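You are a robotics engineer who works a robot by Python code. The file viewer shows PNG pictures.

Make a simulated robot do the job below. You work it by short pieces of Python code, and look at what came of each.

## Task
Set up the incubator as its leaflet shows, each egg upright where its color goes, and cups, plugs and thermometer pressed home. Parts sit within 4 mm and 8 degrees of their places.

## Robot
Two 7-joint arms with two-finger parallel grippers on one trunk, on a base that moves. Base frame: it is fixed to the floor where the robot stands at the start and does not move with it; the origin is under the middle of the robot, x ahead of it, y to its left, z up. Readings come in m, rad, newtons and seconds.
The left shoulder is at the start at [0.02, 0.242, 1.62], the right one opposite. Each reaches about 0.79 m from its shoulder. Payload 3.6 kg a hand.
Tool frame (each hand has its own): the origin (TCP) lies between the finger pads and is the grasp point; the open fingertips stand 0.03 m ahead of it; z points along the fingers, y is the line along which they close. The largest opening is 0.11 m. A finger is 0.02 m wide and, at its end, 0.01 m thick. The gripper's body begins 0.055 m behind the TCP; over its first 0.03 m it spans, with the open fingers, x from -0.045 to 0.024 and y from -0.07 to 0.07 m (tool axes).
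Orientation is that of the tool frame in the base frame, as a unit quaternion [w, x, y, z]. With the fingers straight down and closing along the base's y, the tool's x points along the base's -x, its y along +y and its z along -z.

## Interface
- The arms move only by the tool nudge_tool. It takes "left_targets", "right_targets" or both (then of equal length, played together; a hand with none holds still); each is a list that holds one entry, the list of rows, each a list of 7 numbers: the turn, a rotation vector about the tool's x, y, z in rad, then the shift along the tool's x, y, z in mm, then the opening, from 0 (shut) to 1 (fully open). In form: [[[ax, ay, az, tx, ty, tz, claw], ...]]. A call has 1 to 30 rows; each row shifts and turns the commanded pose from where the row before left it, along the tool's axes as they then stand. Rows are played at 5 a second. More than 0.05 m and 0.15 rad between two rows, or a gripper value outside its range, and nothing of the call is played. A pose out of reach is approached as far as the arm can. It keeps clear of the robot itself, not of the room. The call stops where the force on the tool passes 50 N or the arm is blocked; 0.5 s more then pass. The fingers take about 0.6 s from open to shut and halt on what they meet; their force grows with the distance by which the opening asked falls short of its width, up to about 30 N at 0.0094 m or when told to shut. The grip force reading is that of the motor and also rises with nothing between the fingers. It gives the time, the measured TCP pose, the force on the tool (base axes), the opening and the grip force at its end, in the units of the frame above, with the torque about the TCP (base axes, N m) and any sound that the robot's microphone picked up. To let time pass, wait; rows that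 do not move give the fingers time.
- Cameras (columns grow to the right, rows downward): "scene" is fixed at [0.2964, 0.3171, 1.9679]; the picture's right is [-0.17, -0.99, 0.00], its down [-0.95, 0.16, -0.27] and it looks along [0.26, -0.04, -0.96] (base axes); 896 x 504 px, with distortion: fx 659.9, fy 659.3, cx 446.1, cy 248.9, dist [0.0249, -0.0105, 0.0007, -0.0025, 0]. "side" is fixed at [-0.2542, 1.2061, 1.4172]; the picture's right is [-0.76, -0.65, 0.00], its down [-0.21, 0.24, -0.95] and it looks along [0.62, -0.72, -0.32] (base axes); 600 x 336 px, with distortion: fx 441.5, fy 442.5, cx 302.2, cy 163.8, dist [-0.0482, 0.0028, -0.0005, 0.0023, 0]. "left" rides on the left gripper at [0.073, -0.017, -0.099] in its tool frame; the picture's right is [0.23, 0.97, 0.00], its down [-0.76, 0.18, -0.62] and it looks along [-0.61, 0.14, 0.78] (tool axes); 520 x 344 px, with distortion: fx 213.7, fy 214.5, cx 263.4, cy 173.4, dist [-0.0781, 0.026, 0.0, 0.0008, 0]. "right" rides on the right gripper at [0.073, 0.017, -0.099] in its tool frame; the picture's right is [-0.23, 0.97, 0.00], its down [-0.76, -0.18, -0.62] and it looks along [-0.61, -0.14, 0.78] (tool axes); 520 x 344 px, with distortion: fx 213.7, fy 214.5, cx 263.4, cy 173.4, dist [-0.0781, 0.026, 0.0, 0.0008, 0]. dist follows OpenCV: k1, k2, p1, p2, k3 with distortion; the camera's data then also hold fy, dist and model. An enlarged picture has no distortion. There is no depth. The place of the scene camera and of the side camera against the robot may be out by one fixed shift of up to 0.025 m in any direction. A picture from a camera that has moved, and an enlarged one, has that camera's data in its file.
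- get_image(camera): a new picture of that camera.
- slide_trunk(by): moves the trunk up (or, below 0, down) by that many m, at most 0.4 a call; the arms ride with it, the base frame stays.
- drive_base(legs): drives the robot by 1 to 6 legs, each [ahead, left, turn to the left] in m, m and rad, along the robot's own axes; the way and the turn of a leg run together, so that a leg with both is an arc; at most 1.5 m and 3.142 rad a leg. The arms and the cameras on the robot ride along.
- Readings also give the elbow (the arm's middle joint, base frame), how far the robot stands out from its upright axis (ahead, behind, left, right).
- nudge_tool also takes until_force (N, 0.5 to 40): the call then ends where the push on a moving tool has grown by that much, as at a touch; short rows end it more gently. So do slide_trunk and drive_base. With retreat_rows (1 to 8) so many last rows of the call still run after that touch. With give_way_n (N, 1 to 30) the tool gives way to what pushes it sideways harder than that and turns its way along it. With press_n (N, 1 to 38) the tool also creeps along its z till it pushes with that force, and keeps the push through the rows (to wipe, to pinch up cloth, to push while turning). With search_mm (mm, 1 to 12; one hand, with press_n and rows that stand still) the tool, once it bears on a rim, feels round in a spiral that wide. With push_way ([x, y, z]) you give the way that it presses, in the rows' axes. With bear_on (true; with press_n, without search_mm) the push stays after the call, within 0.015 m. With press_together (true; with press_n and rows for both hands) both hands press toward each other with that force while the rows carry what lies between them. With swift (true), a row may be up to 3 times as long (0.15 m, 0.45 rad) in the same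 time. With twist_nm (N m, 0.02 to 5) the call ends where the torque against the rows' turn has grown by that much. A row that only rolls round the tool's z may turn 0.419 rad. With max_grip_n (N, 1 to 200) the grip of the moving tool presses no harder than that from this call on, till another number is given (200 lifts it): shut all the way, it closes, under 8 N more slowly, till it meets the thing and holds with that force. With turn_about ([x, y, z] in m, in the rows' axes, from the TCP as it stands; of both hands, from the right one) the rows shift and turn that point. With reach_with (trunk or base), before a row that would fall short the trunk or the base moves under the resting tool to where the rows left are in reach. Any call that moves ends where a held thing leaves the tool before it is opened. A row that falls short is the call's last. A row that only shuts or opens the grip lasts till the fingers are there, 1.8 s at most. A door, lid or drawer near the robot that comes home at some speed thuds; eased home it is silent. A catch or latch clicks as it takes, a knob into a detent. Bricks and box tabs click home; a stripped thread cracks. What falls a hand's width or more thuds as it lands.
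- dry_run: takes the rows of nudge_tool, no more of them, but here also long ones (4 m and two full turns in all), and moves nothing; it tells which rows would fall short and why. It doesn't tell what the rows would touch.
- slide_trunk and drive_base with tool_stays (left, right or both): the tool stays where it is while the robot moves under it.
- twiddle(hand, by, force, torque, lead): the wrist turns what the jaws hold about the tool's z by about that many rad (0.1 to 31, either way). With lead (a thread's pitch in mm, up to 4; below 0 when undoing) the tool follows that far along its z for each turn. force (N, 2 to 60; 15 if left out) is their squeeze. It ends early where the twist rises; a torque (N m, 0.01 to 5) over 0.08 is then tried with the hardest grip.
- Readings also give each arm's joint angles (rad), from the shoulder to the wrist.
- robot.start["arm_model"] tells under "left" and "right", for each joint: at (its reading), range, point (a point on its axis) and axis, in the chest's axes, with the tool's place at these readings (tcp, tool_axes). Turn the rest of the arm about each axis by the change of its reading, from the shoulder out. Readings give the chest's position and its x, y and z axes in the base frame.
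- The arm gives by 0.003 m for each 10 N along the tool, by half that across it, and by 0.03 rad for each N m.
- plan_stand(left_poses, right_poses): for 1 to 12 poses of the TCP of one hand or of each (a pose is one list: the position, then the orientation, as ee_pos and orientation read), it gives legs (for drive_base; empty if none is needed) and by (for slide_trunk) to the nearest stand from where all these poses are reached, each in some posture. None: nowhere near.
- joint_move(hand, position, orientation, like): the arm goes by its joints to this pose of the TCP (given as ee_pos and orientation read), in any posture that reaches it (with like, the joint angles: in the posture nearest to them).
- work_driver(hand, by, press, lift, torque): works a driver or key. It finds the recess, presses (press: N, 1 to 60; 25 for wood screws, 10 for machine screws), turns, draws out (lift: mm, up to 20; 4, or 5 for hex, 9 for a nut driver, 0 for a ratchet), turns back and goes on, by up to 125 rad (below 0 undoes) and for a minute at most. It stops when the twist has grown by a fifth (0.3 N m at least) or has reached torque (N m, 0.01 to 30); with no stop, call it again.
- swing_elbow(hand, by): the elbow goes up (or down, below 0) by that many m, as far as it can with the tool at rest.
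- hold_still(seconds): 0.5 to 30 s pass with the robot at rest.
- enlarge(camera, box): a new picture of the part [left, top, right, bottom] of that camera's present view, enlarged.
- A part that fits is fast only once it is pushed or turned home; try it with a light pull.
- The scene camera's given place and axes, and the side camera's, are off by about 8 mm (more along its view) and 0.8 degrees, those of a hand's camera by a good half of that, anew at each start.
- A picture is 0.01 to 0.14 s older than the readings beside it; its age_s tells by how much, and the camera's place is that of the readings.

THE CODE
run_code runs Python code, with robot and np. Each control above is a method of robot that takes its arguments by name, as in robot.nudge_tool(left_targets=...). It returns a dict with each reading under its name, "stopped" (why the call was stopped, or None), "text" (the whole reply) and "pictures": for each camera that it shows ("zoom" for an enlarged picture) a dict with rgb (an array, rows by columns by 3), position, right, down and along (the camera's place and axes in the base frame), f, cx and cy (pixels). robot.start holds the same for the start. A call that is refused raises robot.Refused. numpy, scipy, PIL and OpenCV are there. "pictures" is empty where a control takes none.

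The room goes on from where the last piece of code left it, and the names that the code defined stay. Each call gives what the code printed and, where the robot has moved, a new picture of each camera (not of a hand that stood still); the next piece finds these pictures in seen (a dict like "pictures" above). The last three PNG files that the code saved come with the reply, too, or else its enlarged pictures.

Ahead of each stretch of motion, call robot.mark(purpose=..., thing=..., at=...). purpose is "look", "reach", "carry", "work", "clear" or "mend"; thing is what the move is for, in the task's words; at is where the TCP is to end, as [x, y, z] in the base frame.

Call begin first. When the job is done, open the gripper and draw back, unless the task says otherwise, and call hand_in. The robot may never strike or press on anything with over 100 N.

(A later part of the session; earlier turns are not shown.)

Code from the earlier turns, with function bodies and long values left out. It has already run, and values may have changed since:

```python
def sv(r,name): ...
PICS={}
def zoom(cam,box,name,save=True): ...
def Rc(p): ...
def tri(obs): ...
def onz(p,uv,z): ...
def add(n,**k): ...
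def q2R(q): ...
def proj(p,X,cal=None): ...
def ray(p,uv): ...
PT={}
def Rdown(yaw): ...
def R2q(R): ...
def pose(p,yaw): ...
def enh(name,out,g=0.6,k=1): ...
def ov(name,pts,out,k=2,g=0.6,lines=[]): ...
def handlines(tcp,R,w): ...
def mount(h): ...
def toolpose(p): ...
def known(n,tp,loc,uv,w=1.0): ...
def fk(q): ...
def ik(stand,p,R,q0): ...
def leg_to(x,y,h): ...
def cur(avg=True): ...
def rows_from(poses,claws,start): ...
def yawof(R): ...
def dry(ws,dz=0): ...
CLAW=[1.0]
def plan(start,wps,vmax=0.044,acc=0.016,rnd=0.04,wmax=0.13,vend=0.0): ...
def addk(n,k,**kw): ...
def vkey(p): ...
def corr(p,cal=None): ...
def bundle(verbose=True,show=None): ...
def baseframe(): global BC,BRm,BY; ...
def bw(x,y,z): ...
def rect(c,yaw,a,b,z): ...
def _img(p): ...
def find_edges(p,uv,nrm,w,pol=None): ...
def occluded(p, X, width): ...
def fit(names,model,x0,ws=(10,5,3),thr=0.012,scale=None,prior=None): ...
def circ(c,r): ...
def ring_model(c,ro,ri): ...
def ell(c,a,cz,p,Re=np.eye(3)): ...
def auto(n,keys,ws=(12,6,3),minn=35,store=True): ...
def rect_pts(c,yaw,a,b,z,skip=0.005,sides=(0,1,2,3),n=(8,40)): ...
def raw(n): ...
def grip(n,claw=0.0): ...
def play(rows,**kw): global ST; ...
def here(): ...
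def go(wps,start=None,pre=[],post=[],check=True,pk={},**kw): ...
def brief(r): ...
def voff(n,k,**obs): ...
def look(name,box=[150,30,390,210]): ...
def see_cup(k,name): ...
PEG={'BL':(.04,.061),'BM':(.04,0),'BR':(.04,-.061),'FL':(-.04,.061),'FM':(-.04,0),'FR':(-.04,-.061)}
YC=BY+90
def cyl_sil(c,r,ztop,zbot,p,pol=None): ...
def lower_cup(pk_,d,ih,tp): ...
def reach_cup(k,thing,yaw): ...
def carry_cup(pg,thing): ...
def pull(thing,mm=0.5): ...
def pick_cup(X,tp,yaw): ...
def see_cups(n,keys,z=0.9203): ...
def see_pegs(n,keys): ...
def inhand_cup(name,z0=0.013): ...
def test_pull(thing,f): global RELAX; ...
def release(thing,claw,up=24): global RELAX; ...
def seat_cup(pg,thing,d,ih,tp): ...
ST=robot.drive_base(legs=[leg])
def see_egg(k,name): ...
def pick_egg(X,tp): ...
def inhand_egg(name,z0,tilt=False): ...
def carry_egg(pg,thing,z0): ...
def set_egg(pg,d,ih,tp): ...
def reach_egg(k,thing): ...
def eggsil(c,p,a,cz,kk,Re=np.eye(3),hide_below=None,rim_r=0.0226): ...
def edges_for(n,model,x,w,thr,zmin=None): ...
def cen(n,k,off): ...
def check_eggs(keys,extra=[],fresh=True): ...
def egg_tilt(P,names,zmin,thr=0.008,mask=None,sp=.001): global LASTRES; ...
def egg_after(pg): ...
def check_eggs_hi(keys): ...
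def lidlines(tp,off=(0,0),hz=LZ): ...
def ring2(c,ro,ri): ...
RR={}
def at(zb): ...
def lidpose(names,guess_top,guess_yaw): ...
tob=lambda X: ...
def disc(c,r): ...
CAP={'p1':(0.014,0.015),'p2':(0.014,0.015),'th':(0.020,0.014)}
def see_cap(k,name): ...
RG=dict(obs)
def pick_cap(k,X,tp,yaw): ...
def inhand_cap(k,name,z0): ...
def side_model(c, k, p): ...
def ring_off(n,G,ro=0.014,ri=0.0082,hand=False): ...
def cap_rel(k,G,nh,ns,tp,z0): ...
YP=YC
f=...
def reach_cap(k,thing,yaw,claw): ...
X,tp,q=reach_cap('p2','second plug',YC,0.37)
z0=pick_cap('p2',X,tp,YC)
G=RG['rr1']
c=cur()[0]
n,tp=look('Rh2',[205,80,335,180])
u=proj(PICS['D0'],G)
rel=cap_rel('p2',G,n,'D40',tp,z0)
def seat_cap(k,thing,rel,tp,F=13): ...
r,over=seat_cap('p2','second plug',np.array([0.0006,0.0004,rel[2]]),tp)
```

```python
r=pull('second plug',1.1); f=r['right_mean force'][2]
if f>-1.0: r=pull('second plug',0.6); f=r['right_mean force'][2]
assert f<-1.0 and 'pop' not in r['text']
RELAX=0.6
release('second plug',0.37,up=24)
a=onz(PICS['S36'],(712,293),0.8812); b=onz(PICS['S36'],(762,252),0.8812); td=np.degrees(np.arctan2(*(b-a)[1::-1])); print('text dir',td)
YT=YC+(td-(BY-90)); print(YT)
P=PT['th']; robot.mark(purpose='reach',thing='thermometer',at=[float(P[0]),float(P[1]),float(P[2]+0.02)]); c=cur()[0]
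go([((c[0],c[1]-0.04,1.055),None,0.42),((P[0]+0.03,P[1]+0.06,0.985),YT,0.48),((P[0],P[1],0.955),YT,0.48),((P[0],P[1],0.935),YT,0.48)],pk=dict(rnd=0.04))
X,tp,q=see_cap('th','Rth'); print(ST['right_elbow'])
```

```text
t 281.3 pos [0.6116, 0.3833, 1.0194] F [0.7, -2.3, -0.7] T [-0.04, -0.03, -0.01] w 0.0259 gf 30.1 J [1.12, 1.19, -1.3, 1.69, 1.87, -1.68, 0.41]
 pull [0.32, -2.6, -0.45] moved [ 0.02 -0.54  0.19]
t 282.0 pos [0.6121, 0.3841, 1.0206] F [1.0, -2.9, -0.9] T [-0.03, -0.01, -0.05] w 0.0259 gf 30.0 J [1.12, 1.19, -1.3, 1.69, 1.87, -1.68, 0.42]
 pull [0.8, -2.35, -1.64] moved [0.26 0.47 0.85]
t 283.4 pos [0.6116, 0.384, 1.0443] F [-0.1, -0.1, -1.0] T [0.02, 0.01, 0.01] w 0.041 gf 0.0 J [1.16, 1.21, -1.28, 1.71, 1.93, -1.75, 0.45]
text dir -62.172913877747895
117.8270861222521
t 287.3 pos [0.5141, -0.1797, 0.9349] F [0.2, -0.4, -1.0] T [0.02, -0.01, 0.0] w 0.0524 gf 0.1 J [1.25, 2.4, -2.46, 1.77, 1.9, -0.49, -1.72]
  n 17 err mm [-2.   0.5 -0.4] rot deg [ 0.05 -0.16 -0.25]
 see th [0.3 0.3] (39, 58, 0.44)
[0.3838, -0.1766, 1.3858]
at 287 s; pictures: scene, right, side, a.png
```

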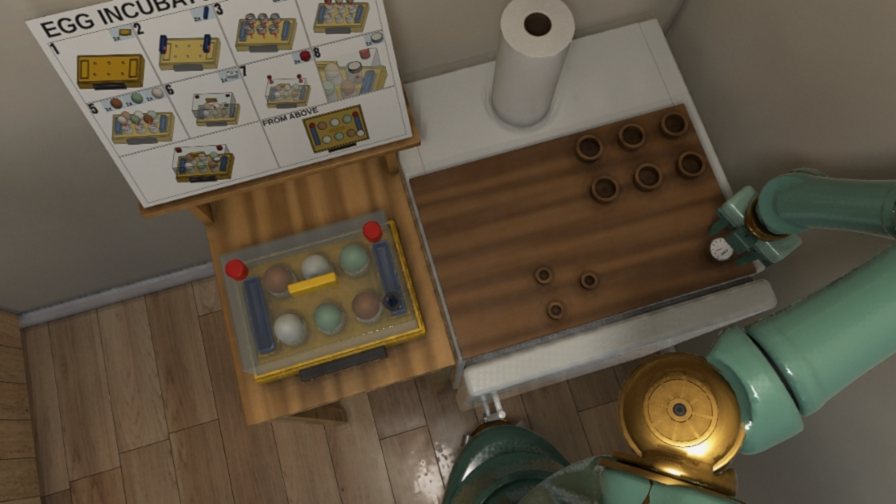

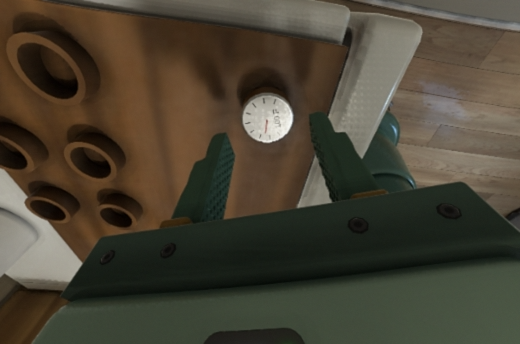

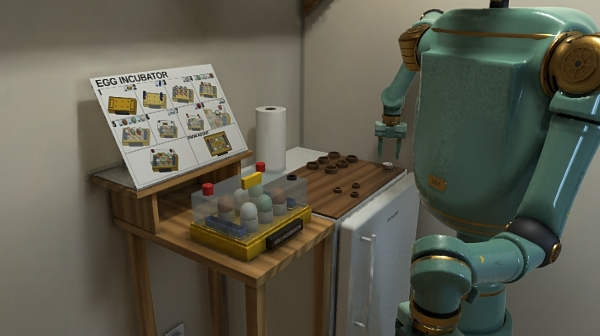

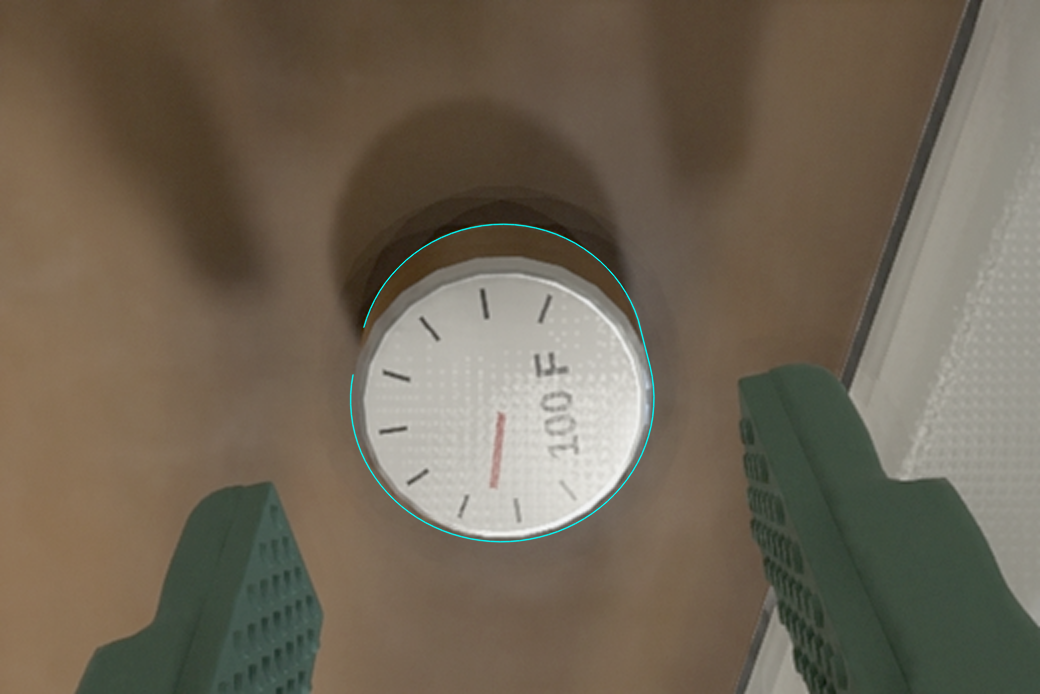

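```python
zoom('side',[180,160,320,265],'D37',False); zoom('scene',[215,205,435,390],'S37',False)
x,q_=fit(['S37','D37'],lambda x,p:ring2(x[:3],RR['br'][3],RR['br'][4]),RG['br'],ws=(6,3,2)); print('black ring',x.round(4),((x-RG['br'])*1000).round(1),q_); G=x
zoom('side',[int(u[0]-22),int(u[1]-14),int(u[0]+23),int(u[1]+12)],'D41',False); enh('D41','c.png',k=1)
z0=pick_cap('th',X,tp,YT)
robot.mark(purpose='carry',thing='thermometer',at=[float(G[0]),float(G[1]),1.019]); c=cur()[0]
go([((c[0],c[1],0.95),YT,0),((0.555,0.10,1.03),YC+8,0),((0.52,0.28,1.07),YC,0),((G[0],G[1],1.072),YC,0),((G[0],G[1],1.053),YC,0)],pk=dict(rnd=0.03,acc=0.012))
n,tp=look('Rh3',[200,70,340,185]); u3=proj(PICS['D0'],G); zoom('side',[int(u3[0]-26),int(u3[1]-24),int(u3[0]+26),int(u3[1]+6)],'D42',False)
def side_model(c,k,p):
    r_,h=CAP[k]; o,_=corr(p); v=o[:2]-c[:2]; v/=np.linalg.norm(v); a0=np.arctan2(v[1],v[0]); X=[];N=[];T=[]
    for rr_,z,lo,hi in((r_-0.0003,c[2]-h,-80,-15),(0.0073,c[2]-h-0.01,-65,65)):
        for a in a0+np.radians(np.linspace(lo,hi,22)):
            e=np.array([np.cos(a),np.sin(a),0]); X.append(np.r_[c[:2],z]+rr_*e); N.append(e); T.append([-e[1],e[0],0])
    for s in(1,-1):
        e=np.array([np.cos(a0+s*np.pi/2),np.sin(a0+s*np.pi/2),0])
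        for z in np.linspace(0.0072,0.009,8): X.append(np.r_[c[:2],c[2]-h-z]+0.0080*e); N.append(e); T.append([0,0,1])
    X=np.array(X); return X,(X+1e-4*np.array(N),X+1e-4*np.array(T)),None
rel=cap_rel('th',G,n,'D42',tp,z0)
```

```text
black ring [0.5018 0.3709 0.9859] [-0.5  0.4 -0. ] (277, 293, 0.24)
t 288.5 pos [0.517, -0.1823, 0.9009] F [-0.3, -0.5, 0.4] T [0.01, 0.0, 0.0] w 0.0524 gf 0.2 J [1.4, 2.36, -2.57, 1.67, 1.85, -0.48, -1.71]
  n 4 err mm [ 1.  -2.1 -0.4] rot deg [-0.01 -0.12 -0.25]
t 289.4 pos [0.5173, -0.1821, 0.9012] F [-0.9, 0.3, 1.3] T [-0.01, -0.04, 0.02] w 0.0386 gf 30.0 J [1.4, 2.36, -2.57, 1.67, 1.85, -0.48, -1.71]
t 293.4 pos [0.5003, 0.3724, 1.0537] F [0.7, 0.1, -0.7] T [-0.02, -0.02, -0.02] w 0.0381 gf 29.9 J [0.95, 1.18, -1.07, 2.1, 1.92, -1.93, 0.9]
  n 18 err mm [-2.   1.5  0.5] rot deg [0.05 0.07 0.17]
  ring in Rh3_ [-0.33  0.05] (36, 74, 1.06)
  ring in D42 [-0.31  0.13] (168, 174, 0.24)
  cap rel ring [-2.29  2.08 47.94] (75, 104, 0.72) in hand [-6.900e-01  1.000e-02  1.946e+01]
at 293 s; pictures: scene, right, side, c.png, a.png, b.png
```

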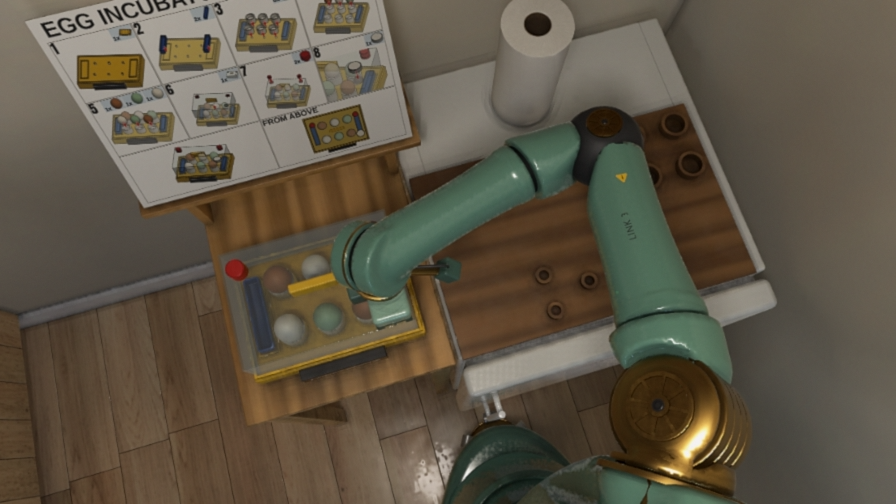

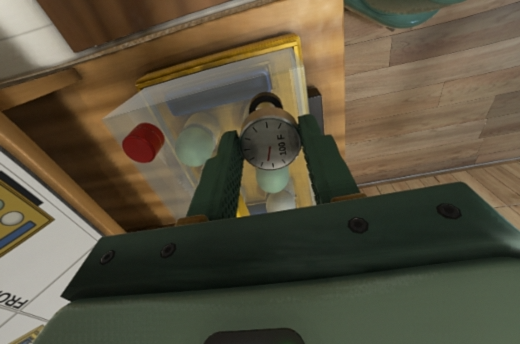

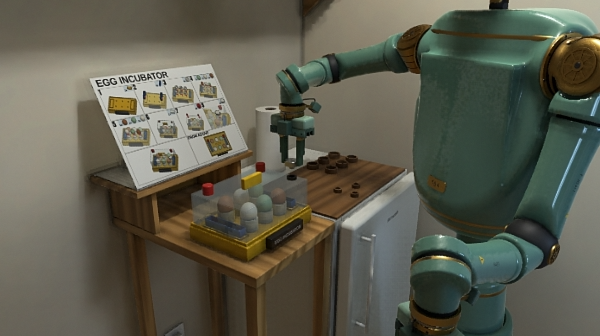

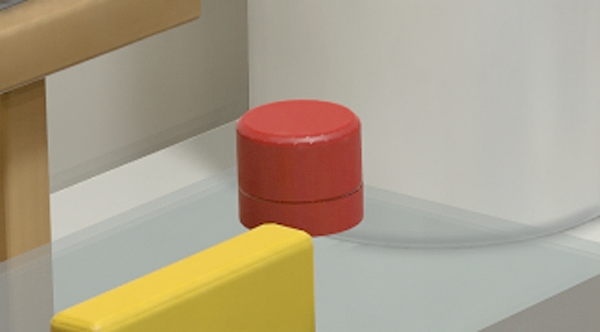

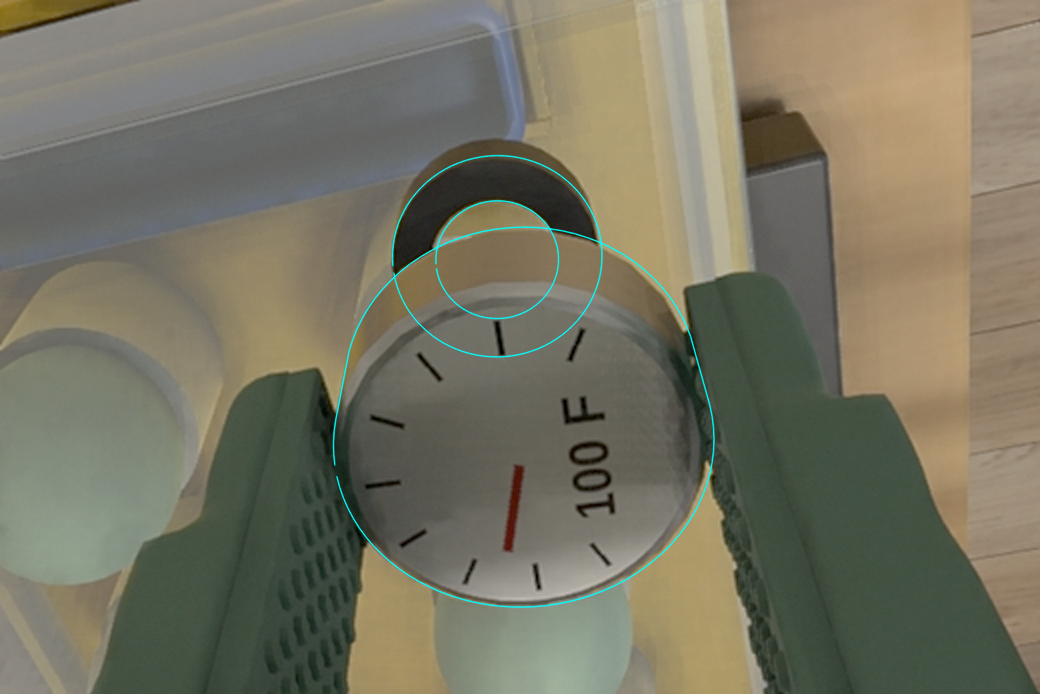

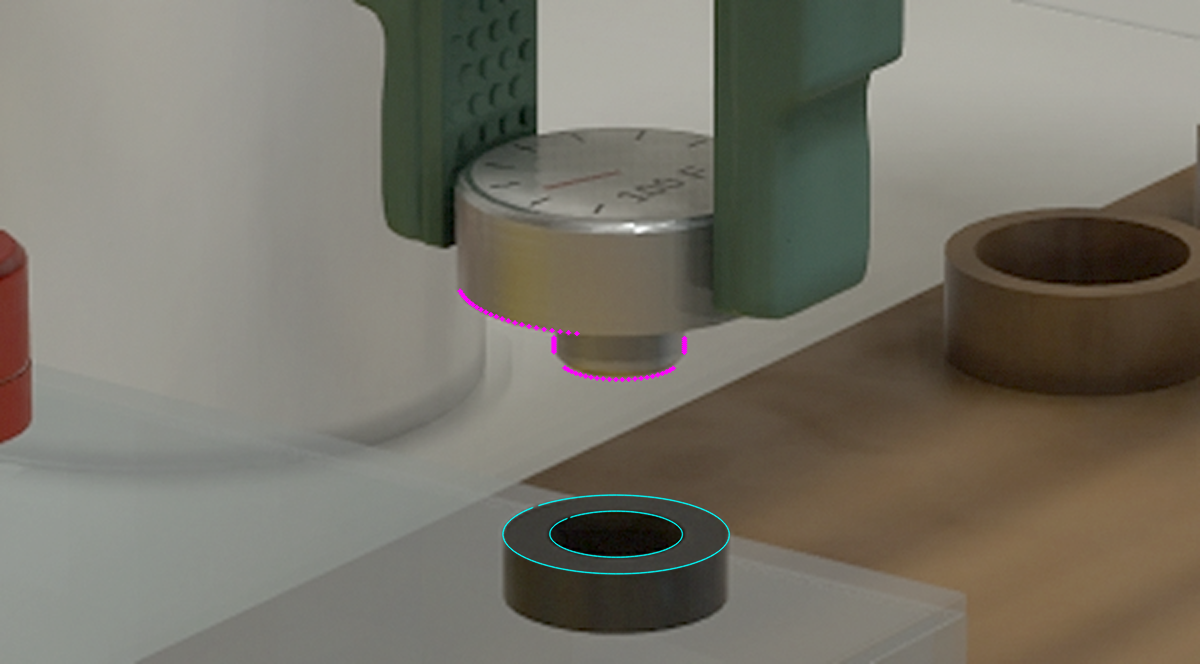

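```python
r,over=seat_cap('th','thermometer',np.array([-0.00205,0.0018,rel[2]]),tp)
zoom('side',[int(u3[0]-26),int(u3[1]-16),int(u3[0]+26),int(u3[1]+14)],'D43',False); enh('D43','c.png',k=2)
```

```text
t 296.6 pos [0.5021, 0.3685, 1.0194] F [-0.4, -0.9, 1.9] T [0.02, -0.05, -0.03] w 0.0381 gf 30.4 J [0.87, 1.17, -1.08, 2.06, 1.81, -1.83, 0.83]
   | heard: snap
   | stopped in row 12 (right hand): the force on the tool changed by as much as was asked; the commanded pose now lies on the row's line, as far along as the tool got
  n 12 err mm [ 0.8 -1.   7.1] rot deg [0.06 0.06 0.14]
 z over home -0.1
at 297 s; pictures: scene, right, side, c.png
```

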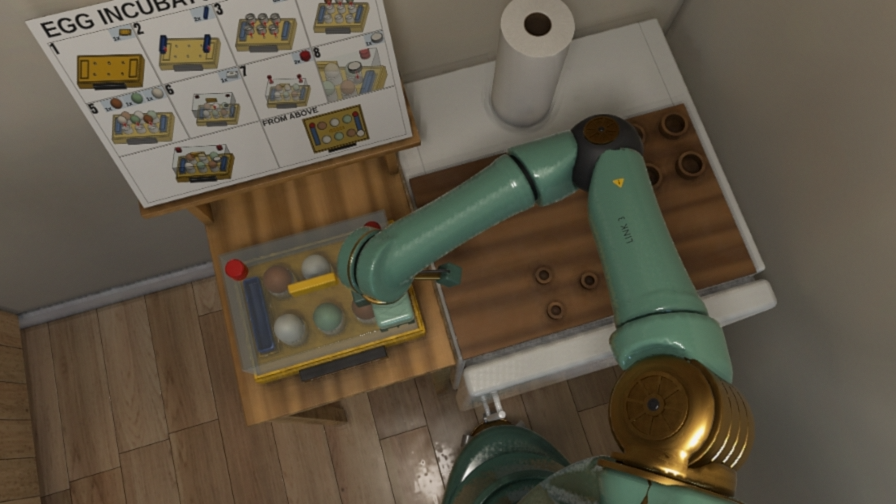

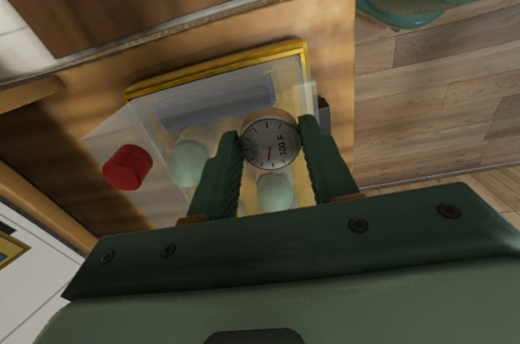

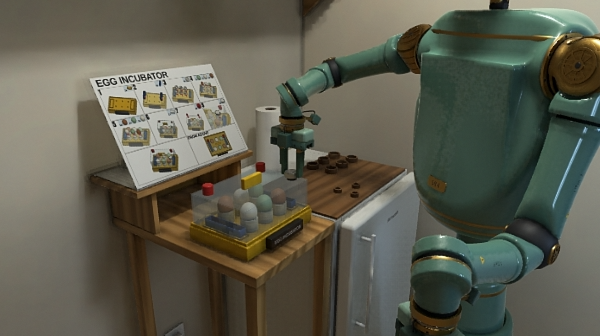

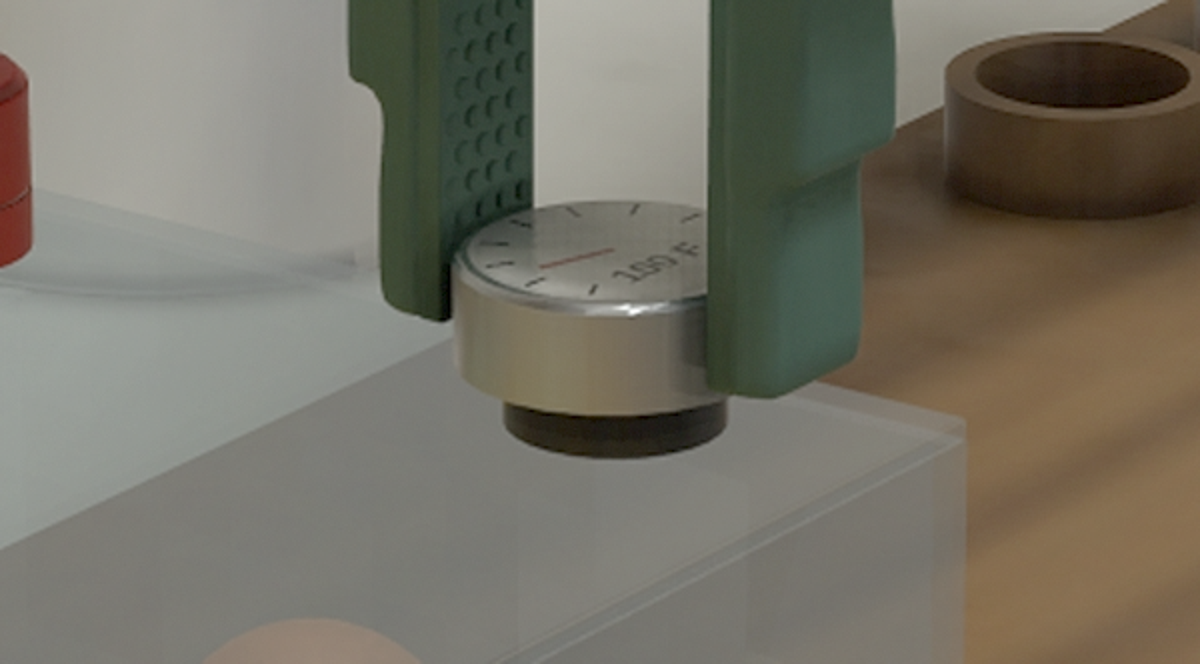

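```python
r=pull('thermometer',1.2); f=r['right_mean force'][2]
if f>-1.0: r=pull('thermometer',0.6); f=r['right_mean force'][2]
assert f<-1.0 and 'pop' not in r['text']
RELAX=0.6
c=cur()[0]; robot.mark(purpose='clear',thing='thermometer',at=[0.56,0.15,1.08])
r=go([((c[0],c[1],1.07),YC,0.55),((0.56,0.15,1.08),YC,1.0)],pre=[[0,0,0,0,0,0.6,0],[0,0,0,0,0,0,0.5]],pk=dict(rnd=0.02)) if not CLAW.__setitem__(0,0.5) else None
zoom('side',[180,155,320,265],'DF',False); zoom('scene',[210,200,440,390],'SF',False); enh('DF','a.png',k=3,g=0.7); enh('SF','b.png',k=2,g=0.7)
x,q=fit(['SF','DF'],lambda x,p:disc(x[:3],0.018),G+[0,0,0.014],ws=(5,3,2)); print('thermo',((x-G)*1000).round(1),q)
for k in('rr1','rr2'):
    x,q=fit(['SF','DF'],lambda x,p:cyl_sil(x,0.014,x[2]-0.0008,0.9775,p),RG[k]+[0,0,0.015],ws=(5,3,2)); print('plug',k,((x-RG[k])*1000).round(1),q)
o=check_eggs_hi(list(PEG))
```

```text
t 297.2 pos [0.5022, 0.3685, 1.0194] F [-1.2, -0.8, -1.6] T [0.01, -0.01, 0.02] w 0.0381 gf 30.1 J [0.87, 1.17, -1.08, 2.06, 1.81, -1.83, 0.83]
 pull [-0.59, -1.04, -1.75] moved [0.11 0.01 0.02]
t 300.1 pos [0.56, 0.1478, 1.0791] F [-0.3, 0.5, -0.5] T [-0.02, 0.03, -0.01] w 0.1075 gf 0.1 J [0.87, 2.07, -1.31, 2.35, 1.86, -1.22, 0.1]
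  n 11 err mm [-0.2 -1.7 -1. ] rot deg [ 0.12 -0.25  0.07]
thermo [ 0.3  0.6 14.6] (145, 146, 0.22)
plug rr1 [-0.4  0.1 15.1] (162, 165, 0.5)
plug rr2 [ 0.5  0.1 15.5] (163, 180, 0.28)
BL [ 0.2  0.2 -0.6] tilt [-0.3 -0.3] [(69, 0.25)]
BM [ 0.2  0.1 -0.5] tilt [ 0.3 -0. ] [(67, 0.24)]
BR [ 0.4  0.1 -0.1] tilt [-0.4  1.6] [(80, 0.25)]
FL [ 0.2  0.4 -0.1] tilt [-0.7 -0.3] [(90, 0.25)]
FM [ 0.3  0.2 -0.2] tilt [-0.4  1.5] [(81, 0.23)]
FR [ 0.2  0.2 -0.6] tilt [-2.1 -0.3] [(72, 0.24)]
at 300 s; pictures: scene, right, side, a.png, b.png
```

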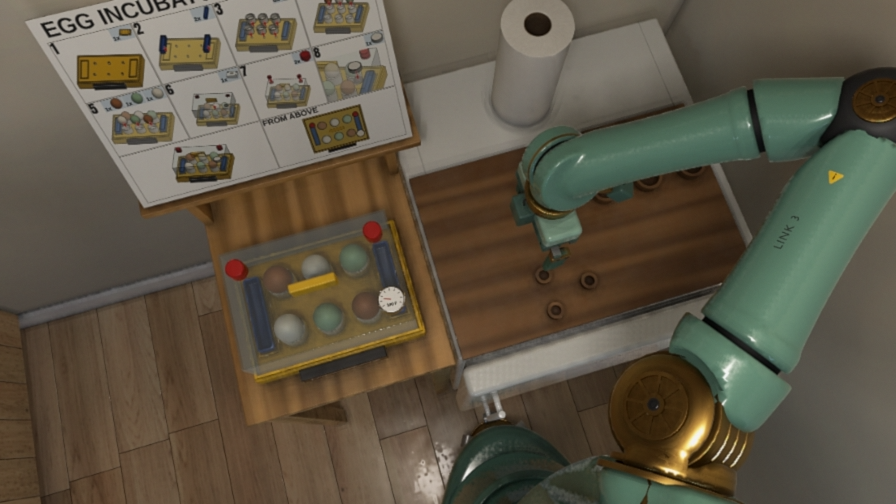

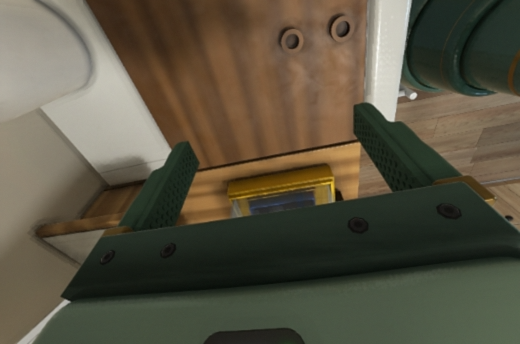

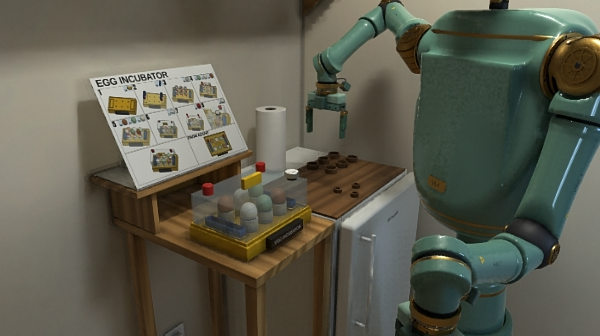

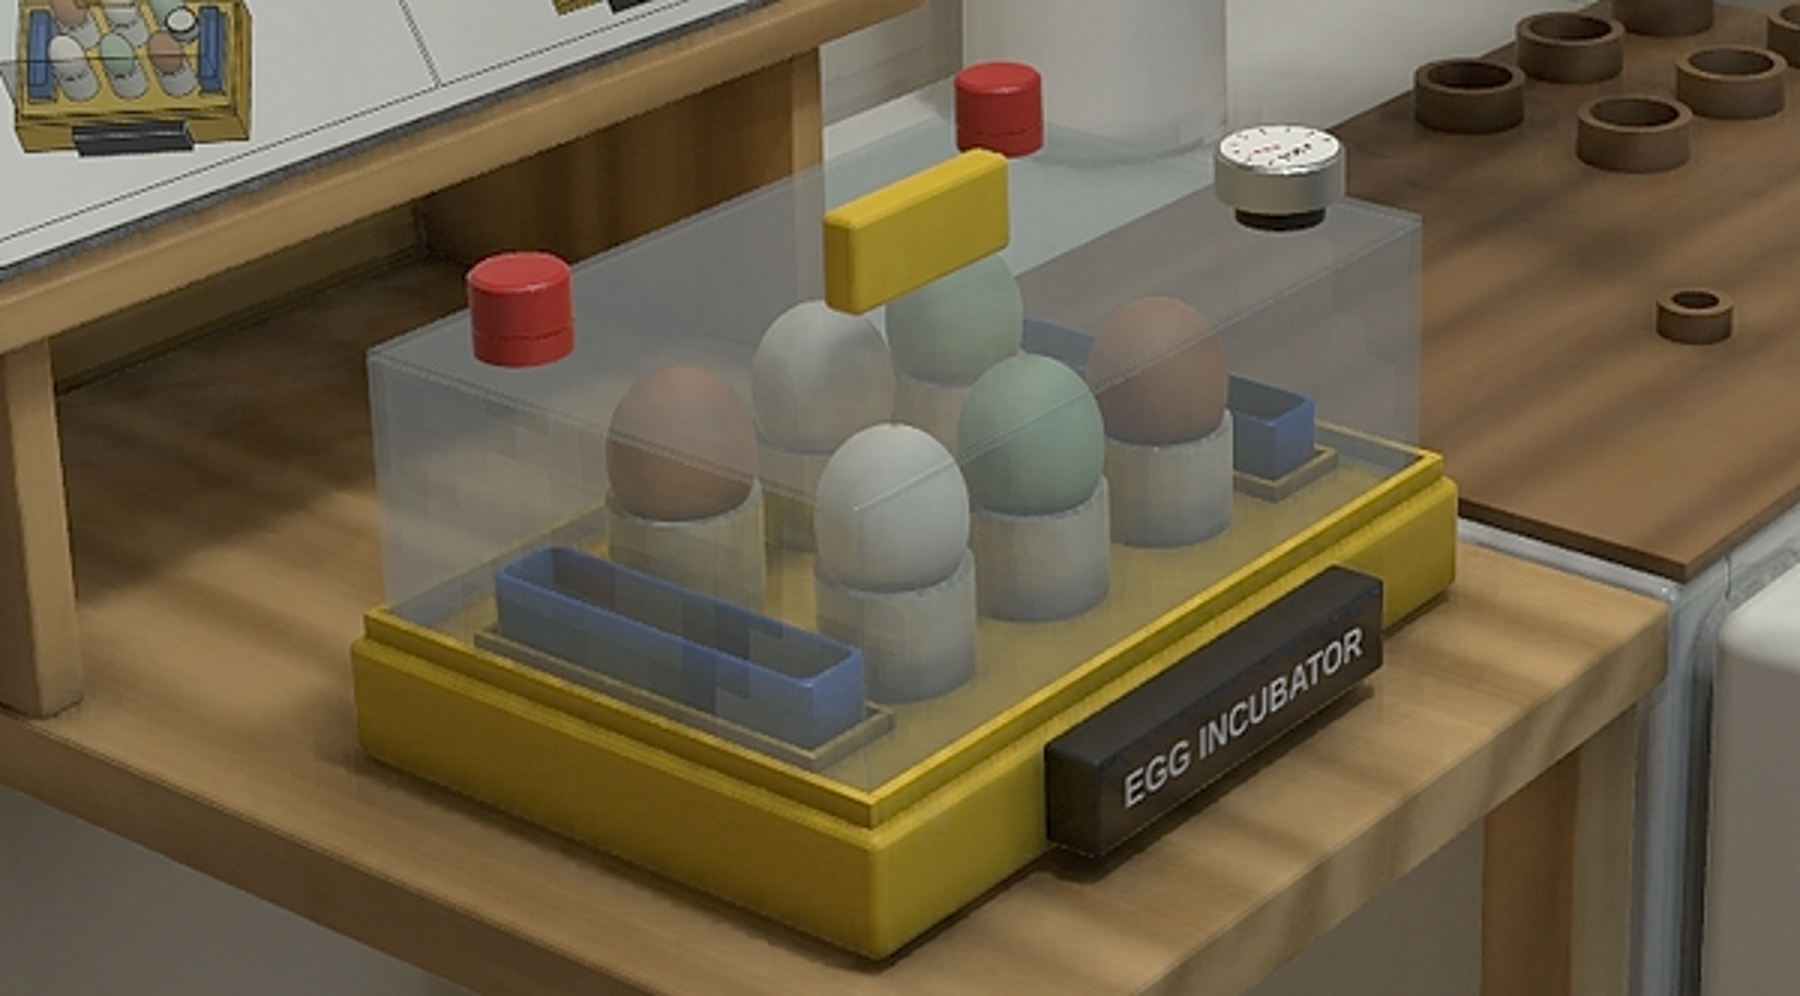

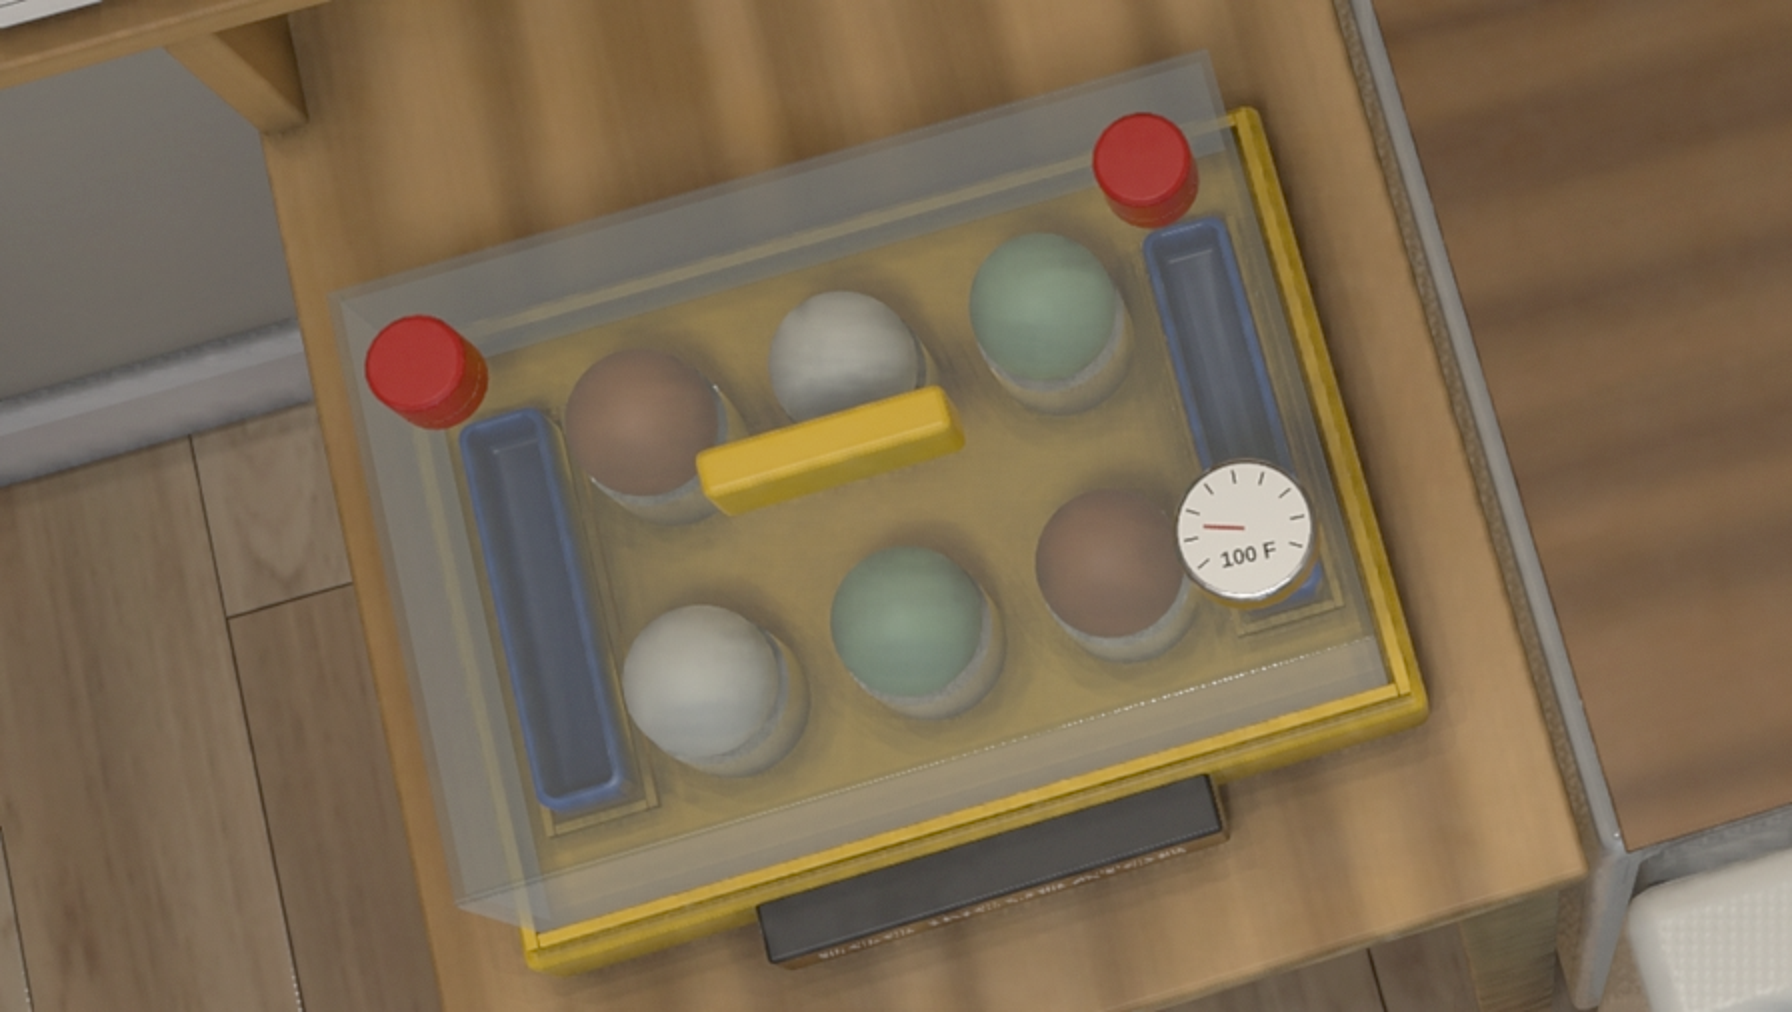

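Request:
hand_in()

```text
Handed in.
```

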